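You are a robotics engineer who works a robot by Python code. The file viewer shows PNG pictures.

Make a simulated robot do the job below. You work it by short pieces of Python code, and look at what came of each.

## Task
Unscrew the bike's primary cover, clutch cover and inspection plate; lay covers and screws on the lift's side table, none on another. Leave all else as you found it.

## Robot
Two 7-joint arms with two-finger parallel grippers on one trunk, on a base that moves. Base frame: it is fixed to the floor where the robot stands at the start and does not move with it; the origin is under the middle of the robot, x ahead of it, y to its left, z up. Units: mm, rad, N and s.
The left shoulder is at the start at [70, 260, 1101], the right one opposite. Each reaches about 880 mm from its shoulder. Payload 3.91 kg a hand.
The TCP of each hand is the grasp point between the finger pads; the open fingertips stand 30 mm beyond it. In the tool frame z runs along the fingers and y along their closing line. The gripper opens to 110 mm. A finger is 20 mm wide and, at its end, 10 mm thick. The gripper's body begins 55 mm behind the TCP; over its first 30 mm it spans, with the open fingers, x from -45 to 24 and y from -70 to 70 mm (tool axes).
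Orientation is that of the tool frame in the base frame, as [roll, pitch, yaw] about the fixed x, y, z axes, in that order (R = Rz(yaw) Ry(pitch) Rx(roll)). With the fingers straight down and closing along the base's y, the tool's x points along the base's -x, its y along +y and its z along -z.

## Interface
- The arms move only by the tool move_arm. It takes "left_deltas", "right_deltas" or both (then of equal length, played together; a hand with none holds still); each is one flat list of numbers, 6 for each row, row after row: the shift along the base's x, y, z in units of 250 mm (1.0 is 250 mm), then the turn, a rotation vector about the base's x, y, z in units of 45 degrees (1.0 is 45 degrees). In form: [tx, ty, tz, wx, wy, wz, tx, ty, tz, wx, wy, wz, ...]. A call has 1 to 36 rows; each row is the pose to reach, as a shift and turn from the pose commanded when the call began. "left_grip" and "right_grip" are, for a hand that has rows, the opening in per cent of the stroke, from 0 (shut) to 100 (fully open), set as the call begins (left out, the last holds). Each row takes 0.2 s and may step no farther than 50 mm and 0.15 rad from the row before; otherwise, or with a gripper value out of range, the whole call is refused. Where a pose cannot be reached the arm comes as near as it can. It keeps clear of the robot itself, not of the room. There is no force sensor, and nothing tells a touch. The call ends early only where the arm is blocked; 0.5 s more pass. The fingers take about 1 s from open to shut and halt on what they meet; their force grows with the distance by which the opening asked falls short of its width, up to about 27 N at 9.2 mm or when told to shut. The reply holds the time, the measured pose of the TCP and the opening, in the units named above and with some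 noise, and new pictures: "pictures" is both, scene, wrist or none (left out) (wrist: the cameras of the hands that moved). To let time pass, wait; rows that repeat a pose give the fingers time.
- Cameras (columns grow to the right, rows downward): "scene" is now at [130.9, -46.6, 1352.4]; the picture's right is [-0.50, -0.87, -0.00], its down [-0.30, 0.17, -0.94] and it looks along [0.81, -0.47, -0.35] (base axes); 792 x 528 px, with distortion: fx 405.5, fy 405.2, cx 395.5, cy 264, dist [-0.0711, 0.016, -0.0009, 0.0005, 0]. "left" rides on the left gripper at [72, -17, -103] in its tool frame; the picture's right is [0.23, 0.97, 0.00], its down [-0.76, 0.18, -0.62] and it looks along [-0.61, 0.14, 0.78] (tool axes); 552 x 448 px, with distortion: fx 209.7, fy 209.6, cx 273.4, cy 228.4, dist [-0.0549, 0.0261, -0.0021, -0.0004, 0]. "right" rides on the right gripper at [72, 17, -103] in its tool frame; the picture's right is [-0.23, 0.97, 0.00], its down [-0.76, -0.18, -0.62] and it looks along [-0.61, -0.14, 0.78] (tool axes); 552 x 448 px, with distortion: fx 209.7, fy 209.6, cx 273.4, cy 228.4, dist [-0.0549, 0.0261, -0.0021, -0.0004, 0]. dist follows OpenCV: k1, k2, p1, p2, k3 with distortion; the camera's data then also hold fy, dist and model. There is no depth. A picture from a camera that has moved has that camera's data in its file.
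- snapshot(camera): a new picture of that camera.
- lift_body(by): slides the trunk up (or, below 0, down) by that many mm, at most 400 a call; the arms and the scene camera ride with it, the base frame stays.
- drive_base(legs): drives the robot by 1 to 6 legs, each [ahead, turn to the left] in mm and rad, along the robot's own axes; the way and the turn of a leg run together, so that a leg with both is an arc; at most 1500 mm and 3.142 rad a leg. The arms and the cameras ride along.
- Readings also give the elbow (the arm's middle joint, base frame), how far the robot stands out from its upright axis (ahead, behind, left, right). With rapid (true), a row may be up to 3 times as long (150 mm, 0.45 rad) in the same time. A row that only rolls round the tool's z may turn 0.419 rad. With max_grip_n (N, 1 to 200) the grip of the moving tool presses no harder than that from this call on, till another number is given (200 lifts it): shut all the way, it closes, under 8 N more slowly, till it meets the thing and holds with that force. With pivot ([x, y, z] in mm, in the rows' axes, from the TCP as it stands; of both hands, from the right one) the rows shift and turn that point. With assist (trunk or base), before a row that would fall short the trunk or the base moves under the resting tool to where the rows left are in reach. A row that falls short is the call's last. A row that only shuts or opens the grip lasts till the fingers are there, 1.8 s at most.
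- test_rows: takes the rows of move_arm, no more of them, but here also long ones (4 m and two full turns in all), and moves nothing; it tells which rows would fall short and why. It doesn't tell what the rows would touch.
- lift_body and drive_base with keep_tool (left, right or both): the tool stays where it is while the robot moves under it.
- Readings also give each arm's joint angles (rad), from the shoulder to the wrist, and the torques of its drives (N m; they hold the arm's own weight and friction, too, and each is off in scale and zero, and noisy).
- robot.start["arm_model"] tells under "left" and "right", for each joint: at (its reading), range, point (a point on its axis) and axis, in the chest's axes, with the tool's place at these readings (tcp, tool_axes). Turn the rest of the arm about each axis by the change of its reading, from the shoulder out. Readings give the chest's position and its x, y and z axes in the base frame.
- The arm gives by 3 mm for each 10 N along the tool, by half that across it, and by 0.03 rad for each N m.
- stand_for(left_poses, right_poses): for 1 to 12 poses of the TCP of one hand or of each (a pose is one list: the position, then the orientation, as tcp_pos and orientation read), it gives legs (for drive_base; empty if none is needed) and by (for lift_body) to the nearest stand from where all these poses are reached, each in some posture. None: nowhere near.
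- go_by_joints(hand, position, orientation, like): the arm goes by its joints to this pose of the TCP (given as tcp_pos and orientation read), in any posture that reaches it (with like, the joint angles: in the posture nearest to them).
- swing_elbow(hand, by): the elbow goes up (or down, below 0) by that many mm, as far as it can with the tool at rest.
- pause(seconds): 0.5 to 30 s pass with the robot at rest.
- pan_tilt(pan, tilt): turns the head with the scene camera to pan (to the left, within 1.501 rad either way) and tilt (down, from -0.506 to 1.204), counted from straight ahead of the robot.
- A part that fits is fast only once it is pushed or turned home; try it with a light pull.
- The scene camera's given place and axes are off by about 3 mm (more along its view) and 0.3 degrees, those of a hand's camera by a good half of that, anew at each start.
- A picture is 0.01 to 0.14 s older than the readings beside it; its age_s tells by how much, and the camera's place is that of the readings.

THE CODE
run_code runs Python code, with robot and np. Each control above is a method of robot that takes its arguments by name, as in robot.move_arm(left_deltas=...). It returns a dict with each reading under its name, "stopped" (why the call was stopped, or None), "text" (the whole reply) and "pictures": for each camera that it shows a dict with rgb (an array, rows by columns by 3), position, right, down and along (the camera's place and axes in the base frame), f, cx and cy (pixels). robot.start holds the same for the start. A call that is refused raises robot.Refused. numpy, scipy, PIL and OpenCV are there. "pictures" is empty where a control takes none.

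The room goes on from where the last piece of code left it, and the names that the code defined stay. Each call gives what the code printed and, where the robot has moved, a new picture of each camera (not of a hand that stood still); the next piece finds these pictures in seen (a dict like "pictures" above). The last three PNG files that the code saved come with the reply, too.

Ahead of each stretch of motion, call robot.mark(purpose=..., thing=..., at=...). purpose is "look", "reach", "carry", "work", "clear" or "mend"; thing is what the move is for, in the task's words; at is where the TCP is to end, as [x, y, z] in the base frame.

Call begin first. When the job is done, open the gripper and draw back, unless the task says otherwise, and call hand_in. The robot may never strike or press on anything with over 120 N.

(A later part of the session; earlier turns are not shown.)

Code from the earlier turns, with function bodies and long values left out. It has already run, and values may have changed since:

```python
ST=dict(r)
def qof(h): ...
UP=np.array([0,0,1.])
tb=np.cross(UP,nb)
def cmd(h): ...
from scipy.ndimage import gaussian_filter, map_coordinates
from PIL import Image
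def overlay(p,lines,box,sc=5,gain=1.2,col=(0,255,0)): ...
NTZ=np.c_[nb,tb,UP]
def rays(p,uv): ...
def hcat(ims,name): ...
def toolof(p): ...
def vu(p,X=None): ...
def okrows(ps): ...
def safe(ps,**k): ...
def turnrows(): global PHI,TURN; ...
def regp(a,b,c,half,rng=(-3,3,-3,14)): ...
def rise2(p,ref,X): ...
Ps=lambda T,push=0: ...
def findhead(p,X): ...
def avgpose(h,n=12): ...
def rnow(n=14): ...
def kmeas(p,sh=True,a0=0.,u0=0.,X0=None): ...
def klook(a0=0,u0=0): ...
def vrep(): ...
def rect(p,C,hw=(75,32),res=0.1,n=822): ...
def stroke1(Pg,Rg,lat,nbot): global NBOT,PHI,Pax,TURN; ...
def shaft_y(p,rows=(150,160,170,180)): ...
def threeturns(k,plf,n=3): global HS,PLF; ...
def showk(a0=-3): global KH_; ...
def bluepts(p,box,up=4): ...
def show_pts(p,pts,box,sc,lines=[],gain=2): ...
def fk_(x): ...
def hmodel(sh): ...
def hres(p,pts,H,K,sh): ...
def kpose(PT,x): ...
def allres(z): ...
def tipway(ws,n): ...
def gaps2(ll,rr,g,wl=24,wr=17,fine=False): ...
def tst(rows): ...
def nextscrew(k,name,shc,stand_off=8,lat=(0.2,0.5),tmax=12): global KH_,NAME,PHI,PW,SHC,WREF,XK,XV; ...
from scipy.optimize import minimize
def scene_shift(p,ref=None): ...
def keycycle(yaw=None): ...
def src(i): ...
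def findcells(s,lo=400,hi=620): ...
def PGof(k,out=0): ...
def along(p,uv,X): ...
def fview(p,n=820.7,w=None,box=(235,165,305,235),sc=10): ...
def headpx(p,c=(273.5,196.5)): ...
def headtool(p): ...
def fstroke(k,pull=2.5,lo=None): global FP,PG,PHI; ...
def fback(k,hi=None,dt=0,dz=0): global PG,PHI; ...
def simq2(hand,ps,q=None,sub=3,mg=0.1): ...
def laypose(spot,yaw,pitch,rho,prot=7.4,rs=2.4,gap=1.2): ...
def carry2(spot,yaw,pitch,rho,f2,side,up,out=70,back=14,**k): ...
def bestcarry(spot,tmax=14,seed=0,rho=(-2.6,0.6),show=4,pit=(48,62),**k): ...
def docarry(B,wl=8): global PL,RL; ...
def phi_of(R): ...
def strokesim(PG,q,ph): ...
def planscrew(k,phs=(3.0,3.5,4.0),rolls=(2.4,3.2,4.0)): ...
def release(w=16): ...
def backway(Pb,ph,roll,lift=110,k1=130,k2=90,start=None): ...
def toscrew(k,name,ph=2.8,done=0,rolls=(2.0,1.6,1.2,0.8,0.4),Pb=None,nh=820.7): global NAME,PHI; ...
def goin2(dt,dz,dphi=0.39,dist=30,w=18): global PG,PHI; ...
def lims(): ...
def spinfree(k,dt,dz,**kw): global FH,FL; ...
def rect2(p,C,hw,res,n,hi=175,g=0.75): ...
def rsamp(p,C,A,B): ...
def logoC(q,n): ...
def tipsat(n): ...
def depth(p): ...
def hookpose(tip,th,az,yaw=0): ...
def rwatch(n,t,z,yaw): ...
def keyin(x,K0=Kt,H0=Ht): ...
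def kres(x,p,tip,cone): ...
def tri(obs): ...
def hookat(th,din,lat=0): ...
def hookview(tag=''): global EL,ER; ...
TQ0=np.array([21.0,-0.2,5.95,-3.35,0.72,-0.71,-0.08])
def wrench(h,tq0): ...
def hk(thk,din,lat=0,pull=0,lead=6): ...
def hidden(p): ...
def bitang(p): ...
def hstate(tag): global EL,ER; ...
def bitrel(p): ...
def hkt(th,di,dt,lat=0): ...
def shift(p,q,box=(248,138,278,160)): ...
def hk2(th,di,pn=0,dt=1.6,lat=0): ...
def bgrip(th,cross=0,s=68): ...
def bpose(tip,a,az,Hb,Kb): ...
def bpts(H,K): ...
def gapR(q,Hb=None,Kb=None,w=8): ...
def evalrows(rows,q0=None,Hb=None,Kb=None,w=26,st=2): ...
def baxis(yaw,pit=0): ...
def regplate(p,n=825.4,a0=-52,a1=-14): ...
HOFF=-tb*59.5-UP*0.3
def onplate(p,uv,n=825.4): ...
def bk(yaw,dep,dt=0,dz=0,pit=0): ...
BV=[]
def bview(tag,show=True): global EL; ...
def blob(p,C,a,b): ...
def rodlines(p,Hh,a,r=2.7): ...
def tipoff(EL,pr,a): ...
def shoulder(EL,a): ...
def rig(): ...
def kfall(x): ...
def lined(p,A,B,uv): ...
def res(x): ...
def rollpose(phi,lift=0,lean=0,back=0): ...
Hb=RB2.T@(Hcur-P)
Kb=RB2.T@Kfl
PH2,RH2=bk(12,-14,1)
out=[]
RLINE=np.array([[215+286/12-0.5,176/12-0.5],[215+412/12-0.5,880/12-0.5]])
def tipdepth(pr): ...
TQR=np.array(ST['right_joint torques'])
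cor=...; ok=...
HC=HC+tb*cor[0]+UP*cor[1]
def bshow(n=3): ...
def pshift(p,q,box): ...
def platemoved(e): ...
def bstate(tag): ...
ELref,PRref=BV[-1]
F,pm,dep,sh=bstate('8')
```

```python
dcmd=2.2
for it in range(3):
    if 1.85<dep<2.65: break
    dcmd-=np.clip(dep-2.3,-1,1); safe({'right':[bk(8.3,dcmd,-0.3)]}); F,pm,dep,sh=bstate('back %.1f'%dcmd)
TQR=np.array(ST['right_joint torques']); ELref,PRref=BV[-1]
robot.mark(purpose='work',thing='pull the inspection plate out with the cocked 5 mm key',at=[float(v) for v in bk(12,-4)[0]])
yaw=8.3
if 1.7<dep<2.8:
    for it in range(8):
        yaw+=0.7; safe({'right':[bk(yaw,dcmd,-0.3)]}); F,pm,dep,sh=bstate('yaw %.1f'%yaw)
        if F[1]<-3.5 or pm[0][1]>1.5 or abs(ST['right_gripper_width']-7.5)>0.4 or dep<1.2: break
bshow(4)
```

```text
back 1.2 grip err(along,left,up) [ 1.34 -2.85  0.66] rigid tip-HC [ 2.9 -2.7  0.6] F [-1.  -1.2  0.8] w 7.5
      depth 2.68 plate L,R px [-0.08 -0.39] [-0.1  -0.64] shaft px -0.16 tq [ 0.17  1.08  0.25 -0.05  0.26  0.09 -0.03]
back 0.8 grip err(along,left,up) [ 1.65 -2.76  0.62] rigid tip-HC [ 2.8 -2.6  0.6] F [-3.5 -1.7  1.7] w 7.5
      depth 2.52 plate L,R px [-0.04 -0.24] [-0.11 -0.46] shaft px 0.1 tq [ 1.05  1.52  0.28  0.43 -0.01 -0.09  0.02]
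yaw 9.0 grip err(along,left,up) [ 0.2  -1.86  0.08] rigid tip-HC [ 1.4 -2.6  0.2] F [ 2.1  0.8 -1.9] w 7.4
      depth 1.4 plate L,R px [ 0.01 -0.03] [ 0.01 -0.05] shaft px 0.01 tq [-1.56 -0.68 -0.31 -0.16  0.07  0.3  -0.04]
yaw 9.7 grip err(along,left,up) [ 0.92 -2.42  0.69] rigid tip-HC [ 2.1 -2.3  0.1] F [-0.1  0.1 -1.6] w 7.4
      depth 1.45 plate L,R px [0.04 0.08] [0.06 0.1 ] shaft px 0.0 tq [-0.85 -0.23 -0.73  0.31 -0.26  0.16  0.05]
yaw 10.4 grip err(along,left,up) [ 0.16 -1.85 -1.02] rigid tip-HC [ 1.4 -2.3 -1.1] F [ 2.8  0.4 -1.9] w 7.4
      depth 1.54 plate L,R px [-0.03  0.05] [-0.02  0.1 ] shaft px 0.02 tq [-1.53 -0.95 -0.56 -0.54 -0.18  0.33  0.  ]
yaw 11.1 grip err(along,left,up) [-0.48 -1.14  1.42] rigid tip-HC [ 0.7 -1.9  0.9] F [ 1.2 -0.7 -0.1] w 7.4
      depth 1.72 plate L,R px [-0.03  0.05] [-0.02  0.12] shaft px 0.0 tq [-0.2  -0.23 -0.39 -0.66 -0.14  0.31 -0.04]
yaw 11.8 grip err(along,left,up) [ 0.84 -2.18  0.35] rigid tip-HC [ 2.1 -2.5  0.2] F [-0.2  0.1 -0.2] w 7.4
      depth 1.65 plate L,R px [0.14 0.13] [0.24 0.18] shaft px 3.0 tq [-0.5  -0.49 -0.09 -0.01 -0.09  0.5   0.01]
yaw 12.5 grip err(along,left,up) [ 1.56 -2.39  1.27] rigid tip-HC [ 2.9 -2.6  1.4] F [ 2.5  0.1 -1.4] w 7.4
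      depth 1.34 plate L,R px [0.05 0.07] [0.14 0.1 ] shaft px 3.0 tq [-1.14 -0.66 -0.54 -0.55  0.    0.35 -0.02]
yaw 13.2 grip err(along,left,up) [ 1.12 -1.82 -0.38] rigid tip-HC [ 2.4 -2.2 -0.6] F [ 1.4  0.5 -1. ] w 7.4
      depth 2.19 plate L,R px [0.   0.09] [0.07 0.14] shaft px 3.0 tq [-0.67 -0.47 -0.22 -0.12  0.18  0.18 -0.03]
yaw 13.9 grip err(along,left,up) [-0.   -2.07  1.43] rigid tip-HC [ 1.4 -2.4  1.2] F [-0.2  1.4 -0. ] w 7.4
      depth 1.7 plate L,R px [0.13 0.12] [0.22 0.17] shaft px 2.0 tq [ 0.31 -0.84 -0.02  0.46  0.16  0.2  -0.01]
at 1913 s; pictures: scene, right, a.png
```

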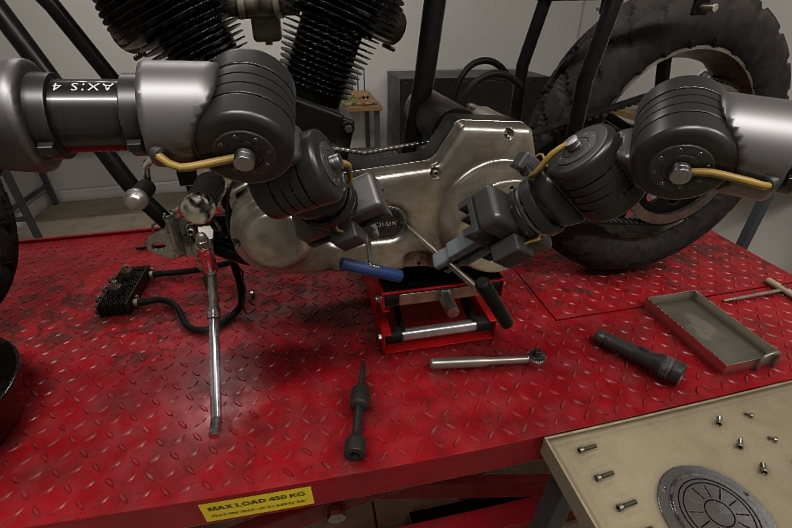

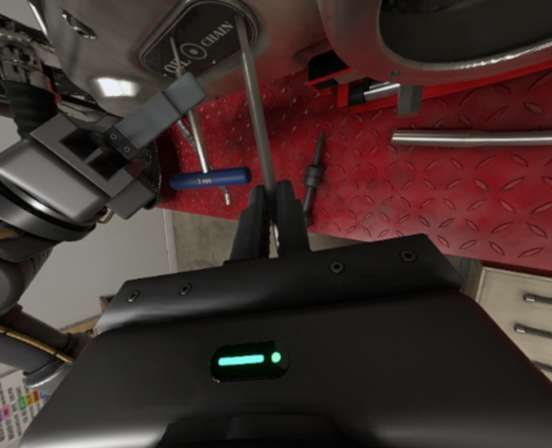

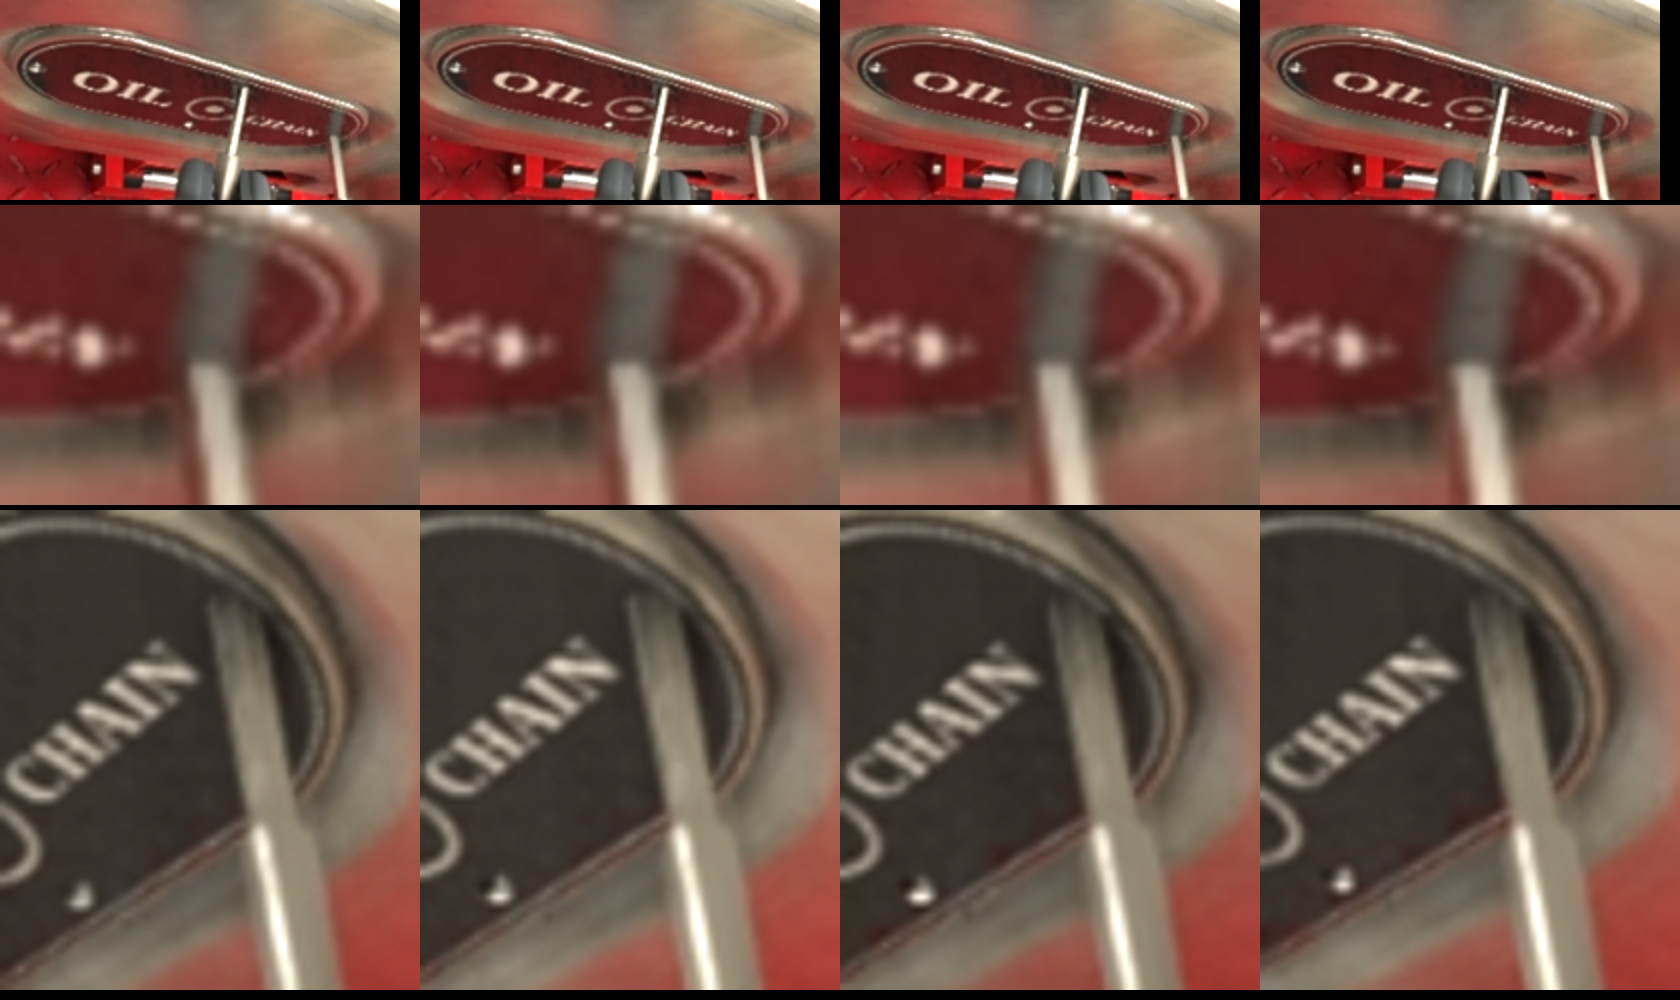

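```python
dcmd=1.9; safe({'right':[bk(13.2,dcmd,-0.3)]}); F,pm,dep,sh=bstate('in'); yaw=13.2
for it in range(8):
    if F[1]<-3 or pm[0][1]>1.5 or abs(ST['right_gripper_width']-7.45)>0.35 or dep<1.2 or dep>3.2: break
    yaw+=0.8; safe({'right':[bk(yaw,dcmd,-0.3)]}); F,pm,dep,sh=bstate('yaw %.1f'%yaw)
bshow(4)
```

```text
in grip err(along,left,up) [ 1.36 -2.6   0.42] rigid tip-HC [ 3.9 -2.5 -0.1] F [1.5 2.  0. ] w 7.4
      depth 2.91 plate L,R px [0.12 0.11] [0.22 0.16] shaft px 2.0 tq [ 0.2  -1.36  0.24  0.16  0.44  0.22 -0.05]
yaw 14.0 grip err(along,left,up) [ 0.71 -1.72  1.13] rigid tip-HC [ 3.  -1.4  0.9] F [0.6 0.9 0.3] w 7.4
      depth 3.06 plate L,R px [0.1  0.07] [0.22 0.09] shaft px 2.89 tq [-0.06 -1.08  0.19 -0.07  0.09  0.45 -0.05]
yaw 14.8 grip err(along,left,up) [ 0.06 -1.58  0.44] rigid tip-HC [ 2.3 -1.4  0.3] F [ 0.8  0.3 -1.3] w 7.4
      depth 2.46 plate L,R px [0.07 0.08] [0.15 0.09] shaft px 2.91 tq [-0.82 -0.28 -0.42  0.11  0.11  0.21 -0.02]
yaw 15.6 grip err(along,left,up) [-0.33 -1.84 -0.07] rigid tip-HC [ 2.1 -2.1 -0.1] F [ 1.9  1.6 -1.2] w 7.4
      depth 2.62 plate L,R px [-0.01 -0.3 ] [-0.04 -0.32] shaft px 2.87 tq [-0.45 -1.22 -0.3   0.19  0.21  0.11  0.02]
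yaw 16.4 grip err(along,left,up) [ 0.38 -0.93  0.69] rigid tip-HC [ 2.7 -1.4  0.5] F [2.8 2.7 0. ] w 7.4
      depth 2.3 plate L,R px [0.19 0.19] [0.37 0.22] shaft px 3.0 tq [ 0.41 -2.4   0.17  0.06  0.46  0.33 -0.05]
yaw 17.2 grip err(along,left,up) [ 0.93 -1.58  1.88] rigid tip-HC [ 3.4 -1.6  1.5] F [ 2.5  1.4 -0.4] w 7.5
      depth 2.43 plate L,R px [0.25 0.23] [0.45 0.32] shaft px 3.0 tq [-0.37 -1.38  0.07 -0.13  0.66  0.54 -0.11]
yaw 18.0 grip err(along,left,up) [ 1.91 -2.11  0.93] rigid tip-HC [ 4.6 -2.1  0.6] F [-0.5  2.1 -0.6] w 7.5
      depth 2.29 plate L,R px [0.23 0.2 ] [0.41 0.25] shaft px 3.0 tq [-0.02 -1.54 -0.31  0.82  0.07  0.62 -0.02]
yaw 18.8 grip err(along,left,up) [ 0.11 -2.47  1.17] rigid tip-HC [ 2.8 -2.4  1.1] F [-0.4  2.2 -1.1] w 7.5
      depth 2.18 plate L,R px [0.14 0.13] [0.28 0.23] shaft px 3.0 tq [-0.59 -1.17 -0.12  1.04  0.28  0.56 -0.08]
yaw 19.6 grip err(along,left,up) [ 0.93 -1.87 -0.3 ] rigid tip-HC [ 3.4 -1.5 -0.3] F [ 1.3  2.  -0.8] w 7.5
      depth 2.31 plate L,R px [0.12 0.16] [0.26 0.24] shaft px 3.0 tq [-0.45 -1.69 -0.14  0.43  0.49  0.72 -0.1 ]
at 1918 s; pictures: scene, right, a.png
```

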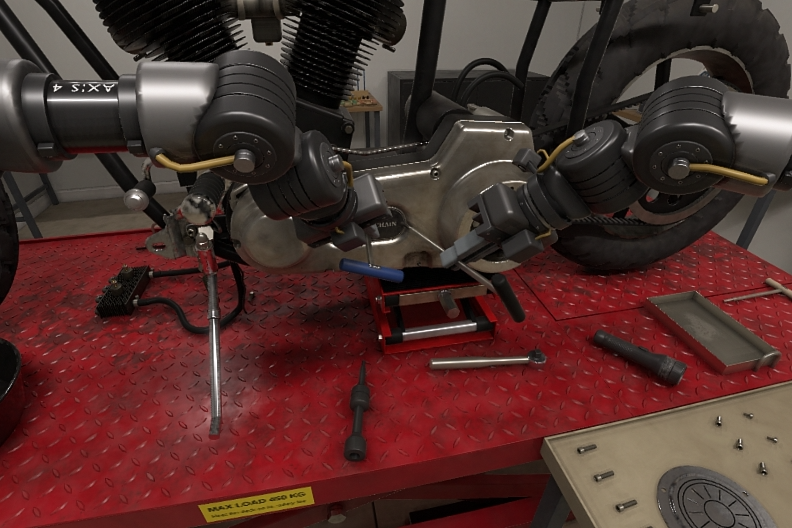

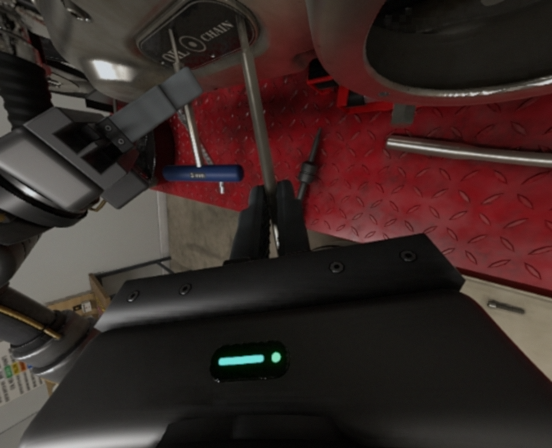

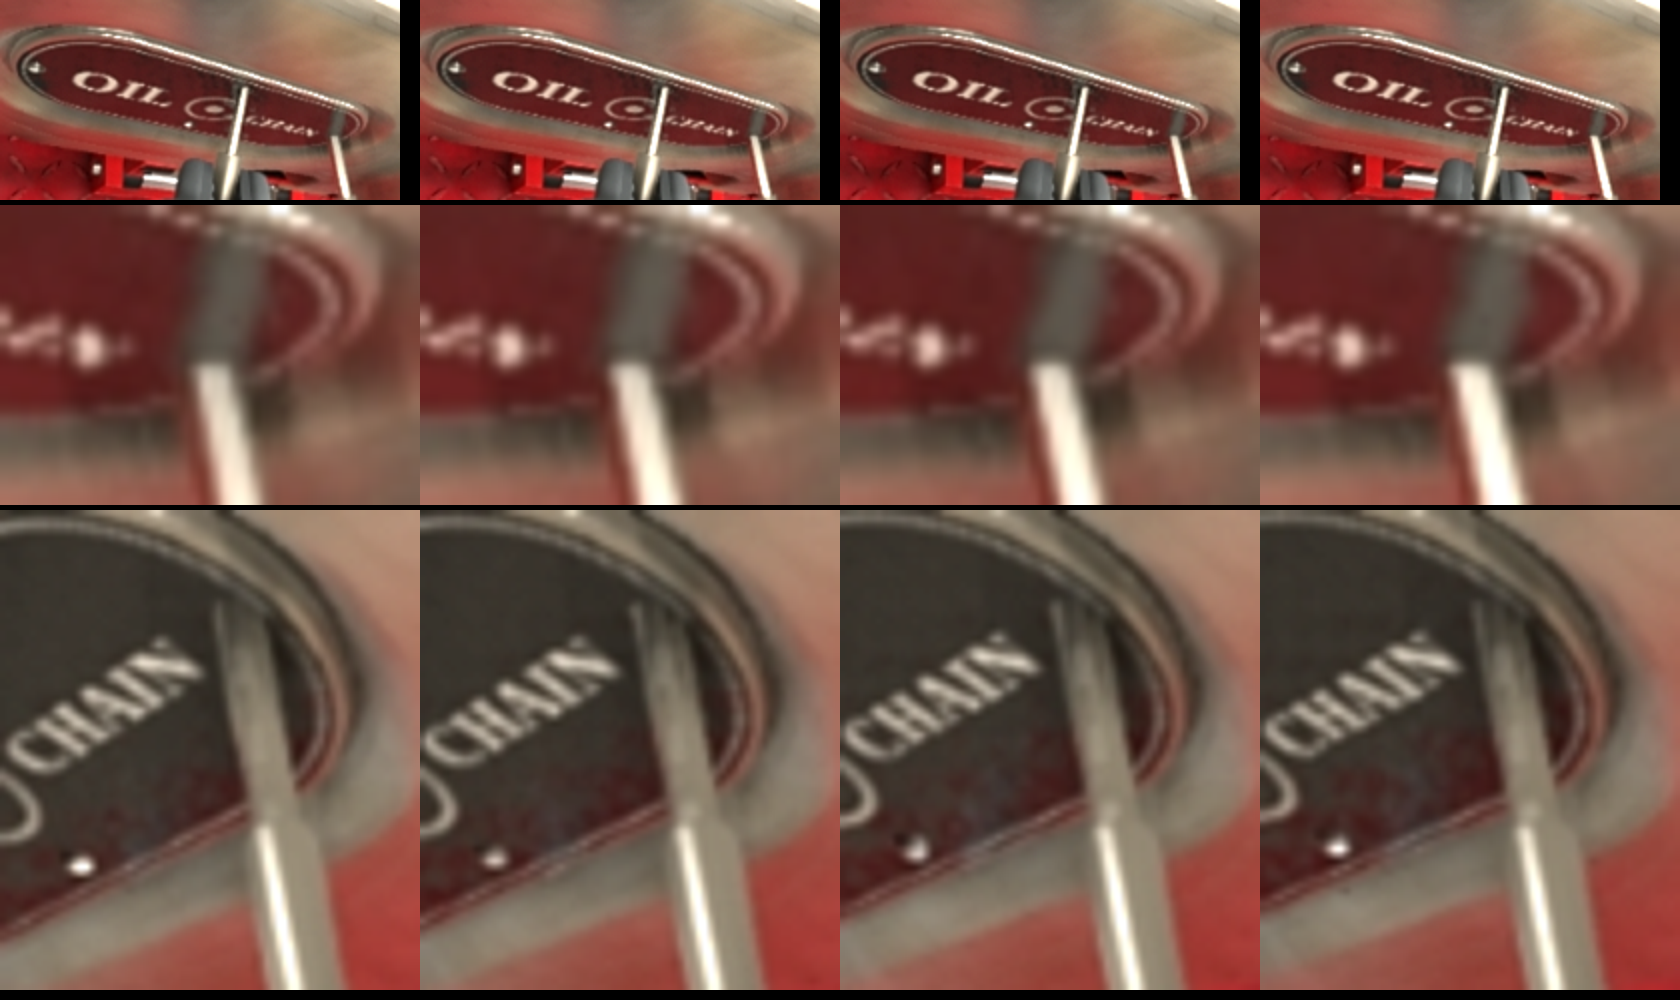

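```python
def tipx(p):
    im=np.asarray(p['rgb'],np.float32).mean(-1); o=[]
    for v0,v1 in((26,40),(56,75)):
        v=np.arange(v0,v1,1.); u0=np.interp(v,RLINE[:,1],RLINE[:,0]); os_=np.arange(-8,8,0.05); pr_=np.array([map_coordinates(im,[v,u0+x],order=3).mean() for x in os_]); g=np.gradient(gaussian_filter(pr_,8))
        o.append(os_[g.argmax()] if v0<50 else os_[pr_.argmax()])
    return np.round(o,2)
def tipmoment():
    F,M=wrench('right',TQR); P,R=cmd('right'); return (M+np.cross((P-HC)@NTZ*1e-3,F)).round(2)
print([tipx(b[1]).tolist() for b in BV[-19:]],tipmoment())
for dcmd in(2.8,3.6):
    safe({'right':[bk(19,dcmd,-1.0)]}); F,pm,dep,sh=bstate('in %.1f'%dcmd); print('      ',tipx(BV[-1][1]),tipmoment())
    if dep>2.9 or F[0]>5: break
yaw=19
```

```text
[[-4.6, -2.6], [-4.45, -2.55], [-4.35, -2.5], [-4.35, -2.4], [-4.35, -2.4], [-4.25, -2.35], [-4.25, -2.3], [-4.3, -2.25], [-4.2, -2.25], [-4.3, -2.15], [-4.25, -2.1], [-4.05, -2.0], [-4.1, -2.0], [-4.3, -2.0], [-4.25, -1.95], [-3.95, -1.6], [-3.95, -1.6], [-3.85, -1.55], [-3.9, -1.5]] [0.19 0.13 0.16]
in 2.8 grip err(along,left,up) [ 0.1  -3.06  0.11] rigid tip-HC [ 3.9 -3.4  0.3] F [1.  0.7 1. ] w 7.4
      depth 3.03 plate L,R px [0.12 0.12] [0.27 0.1 ] shaft px 3.0 tq [ 0.92 -1.04  0.11 -0.23  0.18  0.2   0.  ]
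       [-4.  -1.6] [-0.22  0.37  0.01]
at 1919 s; pictures: scene
```

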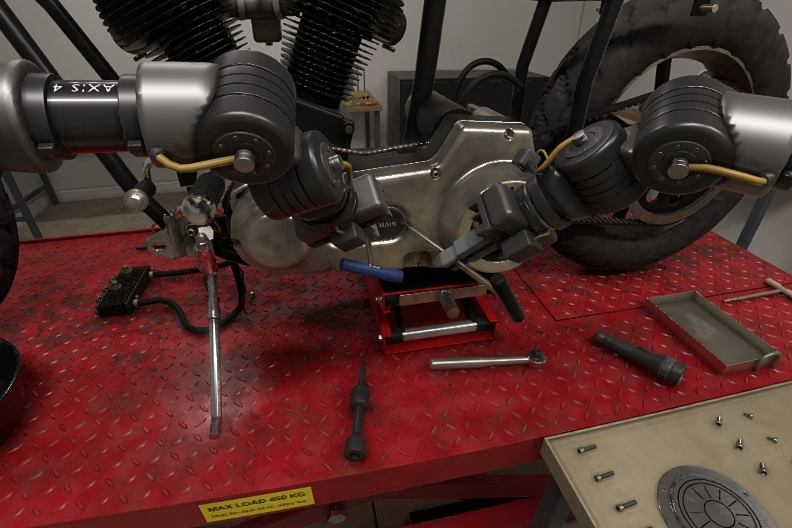

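```python
x0=tipx(BV[-1][1])
for it in range(9):
    yaw+=0.9; safe({'right':[bk(yaw,dcmd,-1.0)]}); F,pm,dep,sh=bstate('yaw %.1f'%yaw); x1=tipx(BV[-1][1]); Mt=tipmoment(); print('      ',x1,Mt)
    if F[1]<-2.5 or Mt[2]>0.55 or pm[0][1]>1.5 or abs(ST['right_gripper_width']-7.45)>0.35 or dep<1.6 or abs(x1[0]-x0[0])>1.3: break
print(gapR(qof('right'),Hb,Kb).round()); bshow(4)
```

```text
yaw 19.9 grip err(along,left,up) [ 0.84 -1.59 -0.18] rigid tip-HC [ 4.1 -1.8 -0.1] F [-0.3  0.9  1.1] w 7.4
      depth 3.18 plate L,R px [0.13 0.14] [0.2  0.23] shaft px 3.0 tq [ 0.75 -1.28  0.03  0.04  0.1   0.74 -0.06]
       [-3.95 -1.55] [-0.18  0.51  0.22]
yaw 20.8 grip err(along,left,up) [-0.02 -1.67  0.16] rigid tip-HC [ 3.5 -2.3 -0. ] F [-0.2  0.5  0.4] w 7.4
      depth 2.76 plate L,R px [0.12 0.13] [0.2  0.21] shaft px 3.0 tq [ 0.2  -1.2  -0.26 -0.02 -0.02  0.78 -0.03]
       [-4.05 -1.6 ] [-0.07  0.47  0.3 ]
yaw 21.7 grip err(along,left,up) [-0.65 -1.51  0.74] rigid tip-HC [ 2.7 -1.9  0.4] F [ 2.3  1.5 -0.6] w 7.4
      depth 2.66 plate L,R px [0.15 0.17] [0.25 0.3 ] shaft px 3.0 tq [ 0.   -1.52 -0.28  0.    0.27  0.19  0.05]
       [-4.   -1.55] [-0.02  0.16 -0.07]
yaw 22.6 grip err(along,left,up) [ 1.17 -1.45  0.34] rigid tip-HC [ 4.5 -1.4 -0.2] F [ 1.5  0.7 -0.2] w 7.4
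      depth 2.66 plate L,R px [0.11 0.17] [0.23 0.32] shaft px 3.0 tq [ 0.1  -1.44 -0.5  -0.1   0.39  0.69 -0.12]
       [-4.1 -1.5] [0.14 0.31 0.43]
yaw 23.5 grip err(along,left,up) [-0.33 -2.02  1.26] rigid tip-HC [ 3.2 -2.3  0.7] F [1.7 0.7 1.5] w 7.4
      depth 2.54 plate L,R px [0.25 0.23] [0.4  0.43] shaft px 3.0 tq [ 1.31 -2.12 -0.1  -0.6   0.02  0.51 -0.03]
       [-4.  -1.4] [-0.49  0.75  0.24]
yaw 24.4 grip err(along,left,up) [-0.13 -2.2   1.38] rigid tip-HC [ 3.6 -2.4  1.4] F [0.9 1.1 2.1] w 7.4
      depth 2.5 plate L,R px [0.11 0.23] [0.28 0.33] shaft px 3.0 tq [ 1.98 -1.96  0.02 -0.23  0.26  0.52 -0.11]
       [-4.   -1.35] [-0.49  0.63  0.15]
yaw 25.3 grip err(along,left,up) [-0.33 -1.58  1.29] rigid tip-HC [ 3.1 -1.7  0.7] F [4.3 1.6 0.1] w 7.4
      depth 2.41 plate L,R px [0.22 0.15] [0.42 0.14] shaft px 2.0 tq [ 0.55 -2.46  0.06 -0.3   0.68  0.22 -0.11]
       [-4.05 -1.25] [-0.13  0.31  0.15]
yaw 26.2 grip err(along,left,up) [-0.59 -1.23  0.14] rigid tip-HC [ 2.7 -1.4 -0.7] F [5.1 0.3 0.8] w 7.5
      depth 2.29 plate L,R px [0.14 0.28] [0.31 0.26] shaft px 2.0 tq [ 1.17 -2.32 -0.04 -0.98  0.62  0.   -0.14]
       [-4.   -1.15] [-0.3   0.47  0.37]
yaw 27.1 grip err(along,left,up) [-0.81 -0.6  -0.4 ] rigid tip-HC [ 2.2 -1.  -0.6] F [2.4 1.4 0.9] w 7.5
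      depth 1.96 plate L,R px [0.29 0.35] [0.43 0.54] shaft px 2.0 tq [ 0.93 -1.84  0.29 -0.07  0.66  0.39 -0.14]
       [-3.9  -1.05] [-0.12  0.31  0.17]
[ 77. 115.  60.  18.  51.  62.]
at 1924 s; pictures: scene, right, a.png
```

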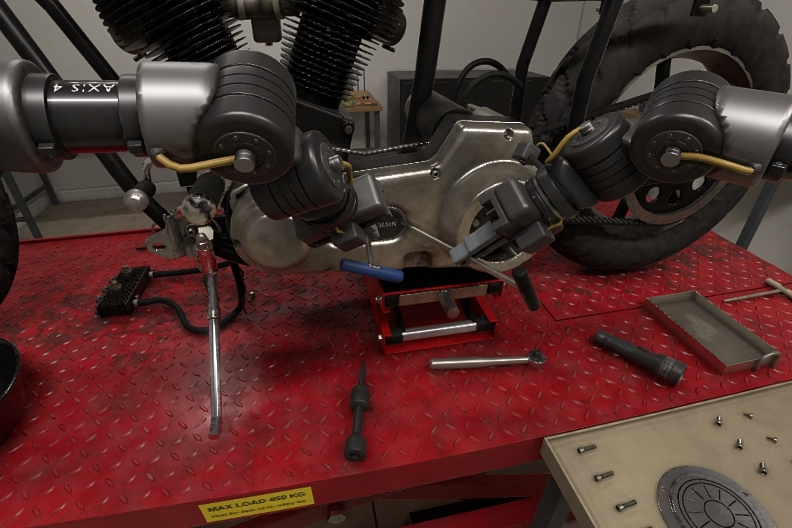

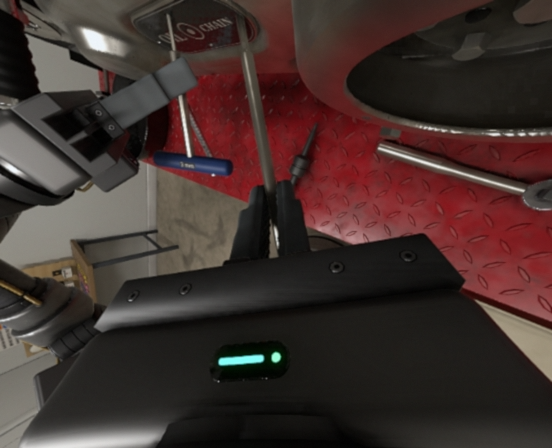

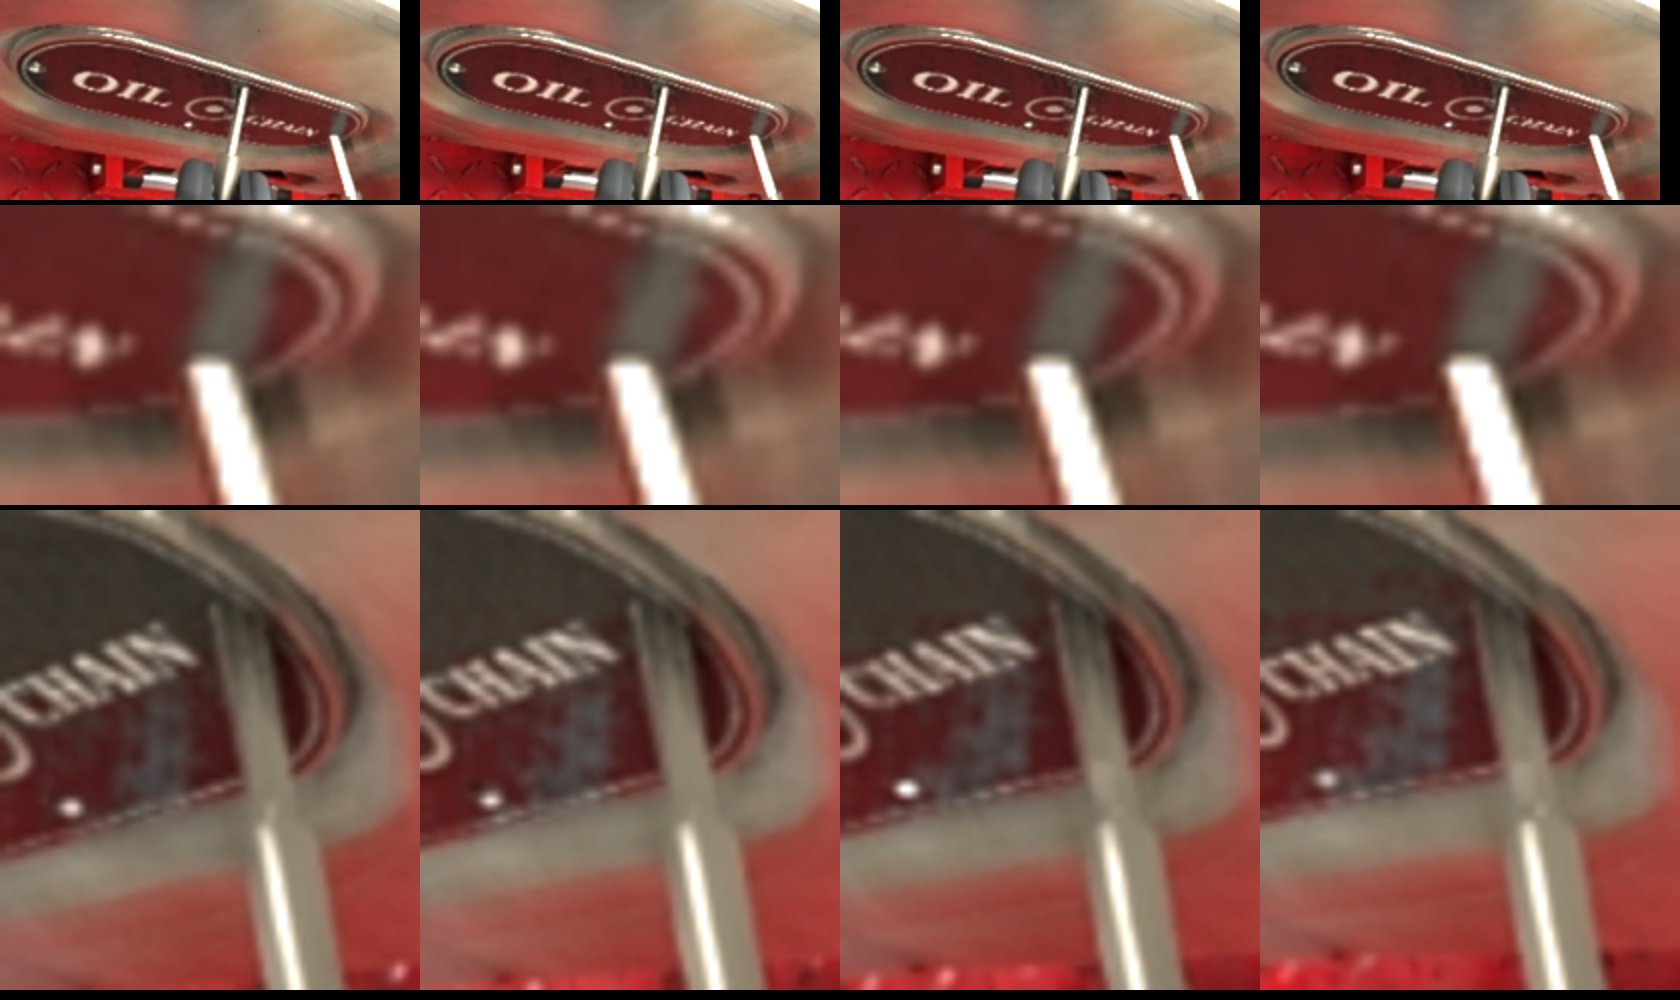

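```python
safe({'right':[bk(23,2.6,-1),bk(18,2.6,-1),bk(14,2.8,-1),bk(11.5,3.2,-1),bk(11.5,3.9,-1)]}); yaw=11.5; dcmd=3.9; F,pm,dep,sh=bstate('in'); print('      ',tipx(BV[-1][1]),tipmoment())
if dep<4.0 and F[0]<4:
    dcmd=4.7; safe({'right':[bk(yaw,dcmd,-1)]}); F,pm,dep,sh=bstate('in more'); print('      ',tipx(BV[-1][1]),tipmoment())
x0=tipx(BV[-1][1]); F0=F.copy(); M0=tipmoment()
for it in range(7):
    yaw+=0.6; safe({'right':[bk(yaw,dcmd,-1.0)]}); F,pm,dep,sh=bstate('yaw %.1f'%yaw); x1=tipx(BV[-1][1]); Mt=tipmoment(); print('      ',x1,Mt)
    if F[1]<-2.2 or Mt[2]>0.6 or pm[0][1]>1.5 or abs(ST['right_gripper_width']-7.45)>0.25 or dep<2.8 or abs(x1[0]-x0[0])>1.0: break
bshow(4)
```

```text
in grip err(along,left,up) [ 0.19 -1.1   1.23] rigid tip-HC [ 4.3 -1.5  1.1] F [ 5.1  2.8 -0.6] w 7.4
      depth 4.44 plate L,R px [-0.04 -0.  ] [-0.04 -0.05] shaft px 2.95 tq [-0.48 -2.11  0.54 -0.58  0.77  0.12 -0.13]
       [-4.25 -2.15] [-0.04  0.22 -0.01]
yaw 12.1 grip err(along,left,up) [ 1.04 -2.76  0.06] rigid tip-HC [ 5.4 -2.5 -0. ] F [ 5.5  2.8 -1.9] w 7.4
      depth 4.53 plate L,R px [0.06 0.02] [0.11 0.09] shaft px 2.85 tq [-1.03 -2.47 -0.24 -0.54  0.43  0.17 -0.05]
       [-4. -2.] [-0.05  0.16 -0.05]
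yaw 12.7 grip err(along,left,up) [-1.02 -2.36  0.82] rigid tip-HC [ 3.3 -2.5  0.8] F [ 5.   2.7 -2. ] w 7.4
      depth 4.72 plate L,R px [0.17 0.24] [0.26 0.42] shaft px 2.88 tq [-1.04 -2.11 -0.24 -0.33  0.53  0.13 -0.06]
       [-4.05 -2.  ] [ 0.07  0.01 -0.04]
yaw 13.3 grip err(along,left,up) [-0.03 -0.2  -0.18] rigid tip-HC [ 3.9 -0.7 -0.5] F [ 2.9  1.6 -0.5] w 7.4
      depth 4.72 plate L,R px [0.18 0.25] [0.27 0.48] shaft px 2.88 tq [-0.02 -1.09  0.04 -0.19  0.71  0.13 -0.1 ]
       [-4.05 -1.95] [0.16 0.02 0.1 ]
yaw 13.9 grip err(along,left,up) [ 0.45 -2.29  0.58] rigid tip-HC [ 4.8 -2.3  0.8] F [ 1.7  1.5 -1. ] w 7.5
      depth 4.61 plate L,R px [0.21 0.19] [0.33 0.43] shaft px 2.91 tq [-0.6  -1.08 -0.03  0.17  0.36  0.27 -0.05]
       [-3.95 -1.85] [ 0.12 -0.02  0.01]
yaw 14.5 grip err(along,left,up) [ 0.81 -1.96  1.4 ] rigid tip-HC [ 5.2 -2.5  1.3] F [ 0.7  2.  -0.2] w 7.5
      depth 4.28 plate L,R px [0.19 0.25] [0.37 0.37] shaft px 2.84 tq [ 0.02 -1.95 -0.1   0.29  0.08  0.65 -0.06]
       [-3.95 -1.8 ] [-0.2   0.35 -0.01]
yaw 15.1 grip err(along,left,up) [ 0.16 -2.2  -0.06] rigid tip-HC [ 4.5 -2.2 -0.2] F [ 0.3  2.5 -1.5] w 7.5
      depth 4.54 plate L,R px [0.15 0.07] [0.3  0.13] shaft px 2.88 tq [-0.99 -1.66  0.02  0.91  0.12  0.5  -0.07]
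       [-3.8  -1.75] [-0.   -0.11 -0.21]
yaw 15.7 grip err(along,left,up) [ 0.27 -2.67 -1.  ] rigid tip-HC [ 4.9 -2.9 -0.8] F [-2.3  1.3 -0.4] w 7.4
      depth 4.42 plate L,R px [0.06 0.02] [0.09 0.01] shaft px 2.94 tq [-0.23 -0.66 -0.11  1.03 -0.11  0.59 -0.04]
       [-4.1 -1.8] [-0.02 -0.03 -0.12]
at 1929 s; pictures: scene, right, a.png
```

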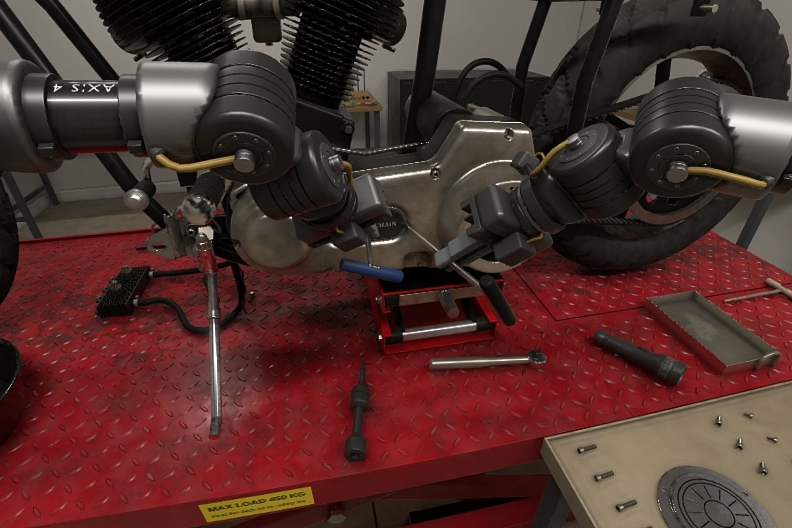

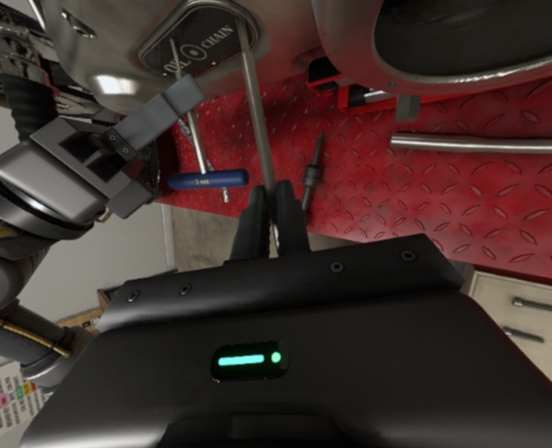

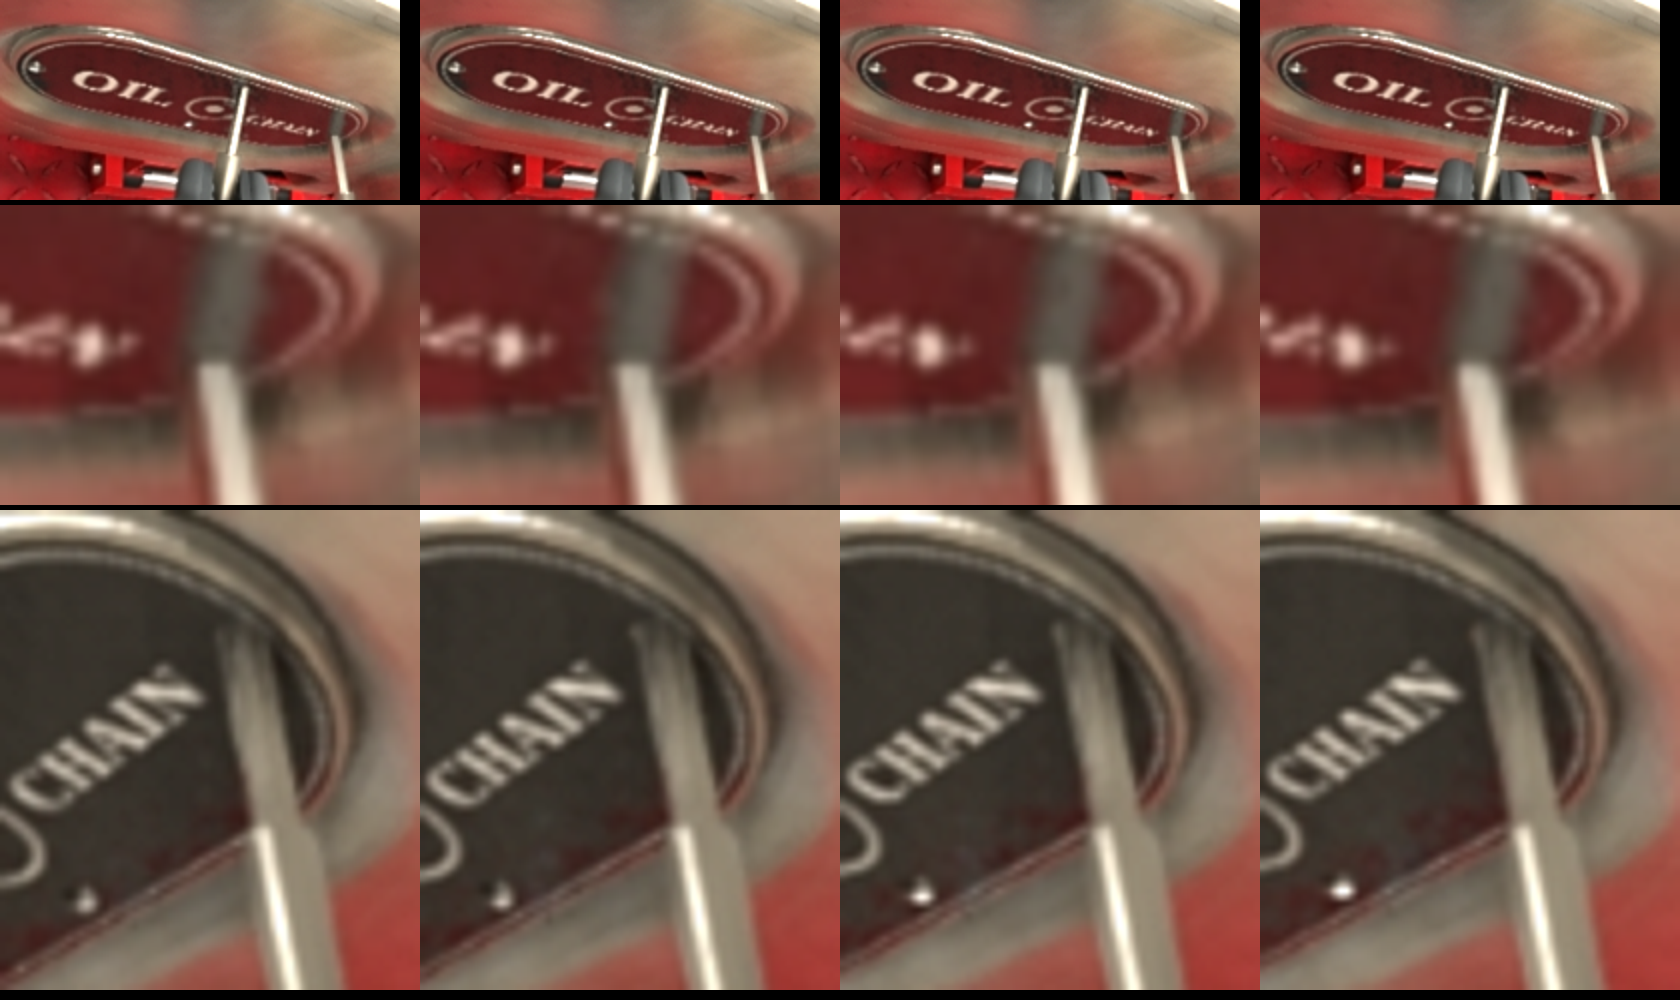

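```python
rows=[bk(12,3.4,-1),bk(8.5,2.6,-1),bk(6,2.1,-1)]
for AZB in(39,45,51,57,63): rows.append(bk(5,2.0,-1))
Q,E,G,er=evalrows(rows+[bk(12,2,-1)],None,Hb,Kb,w=8,st=1); print(E.min(0).round(2),G.min(0).round())
def bstate(tag):
    bview(tag,False); e,p_=BV[-1]; Pc,Rc=cmd('right'); a=Rc@Kb[:,2]; s=np.cross(UP,a); s/=np.linalg.norm(s); B=np.c_[a,s,np.cross(a,s)]; F=(NTZ@wrench('right',TQR)[0])@B
    pm=platemoved(e); dep=tipdepth(p_); x1=tipx(p_); Mt=tipmoment(); print('      depth',dep,'plate px',pm[0][1],pm[1][1],'bit px',x1,'M',Mt); return F,pm,dep,x1,Mt
if G.min()>15 and safe({'right':rows}):
    yaw=5; dcmd=2.0; F,pm,dep,x0,Mt=bstate('rolled'); print(tipoff(*BV[-1],baxis(5))); bshow(2)
```

```text
[  0.65  86.44 276.52] [34. 58. 28. 21. 42. 31.]
rolled grip err(along,left,up) [ 0.53 -2.3  -0.28] rigid tip-HC [ 2.8 -3.6 -0.8] F [-6.2  2.9  0.8] w 7.5
      depth 2.83 plate px 0.13 0.11 bit px [-2.55 -3.25] M [ 0.39 -0.44 -0.82]
(array([-0.34,  0.62]), (np.float64(0.69), np.float64(0.78), np.float64(0.68), np.float64(0.47)))
at 1931 s; pictures: scene, right, a.png
```

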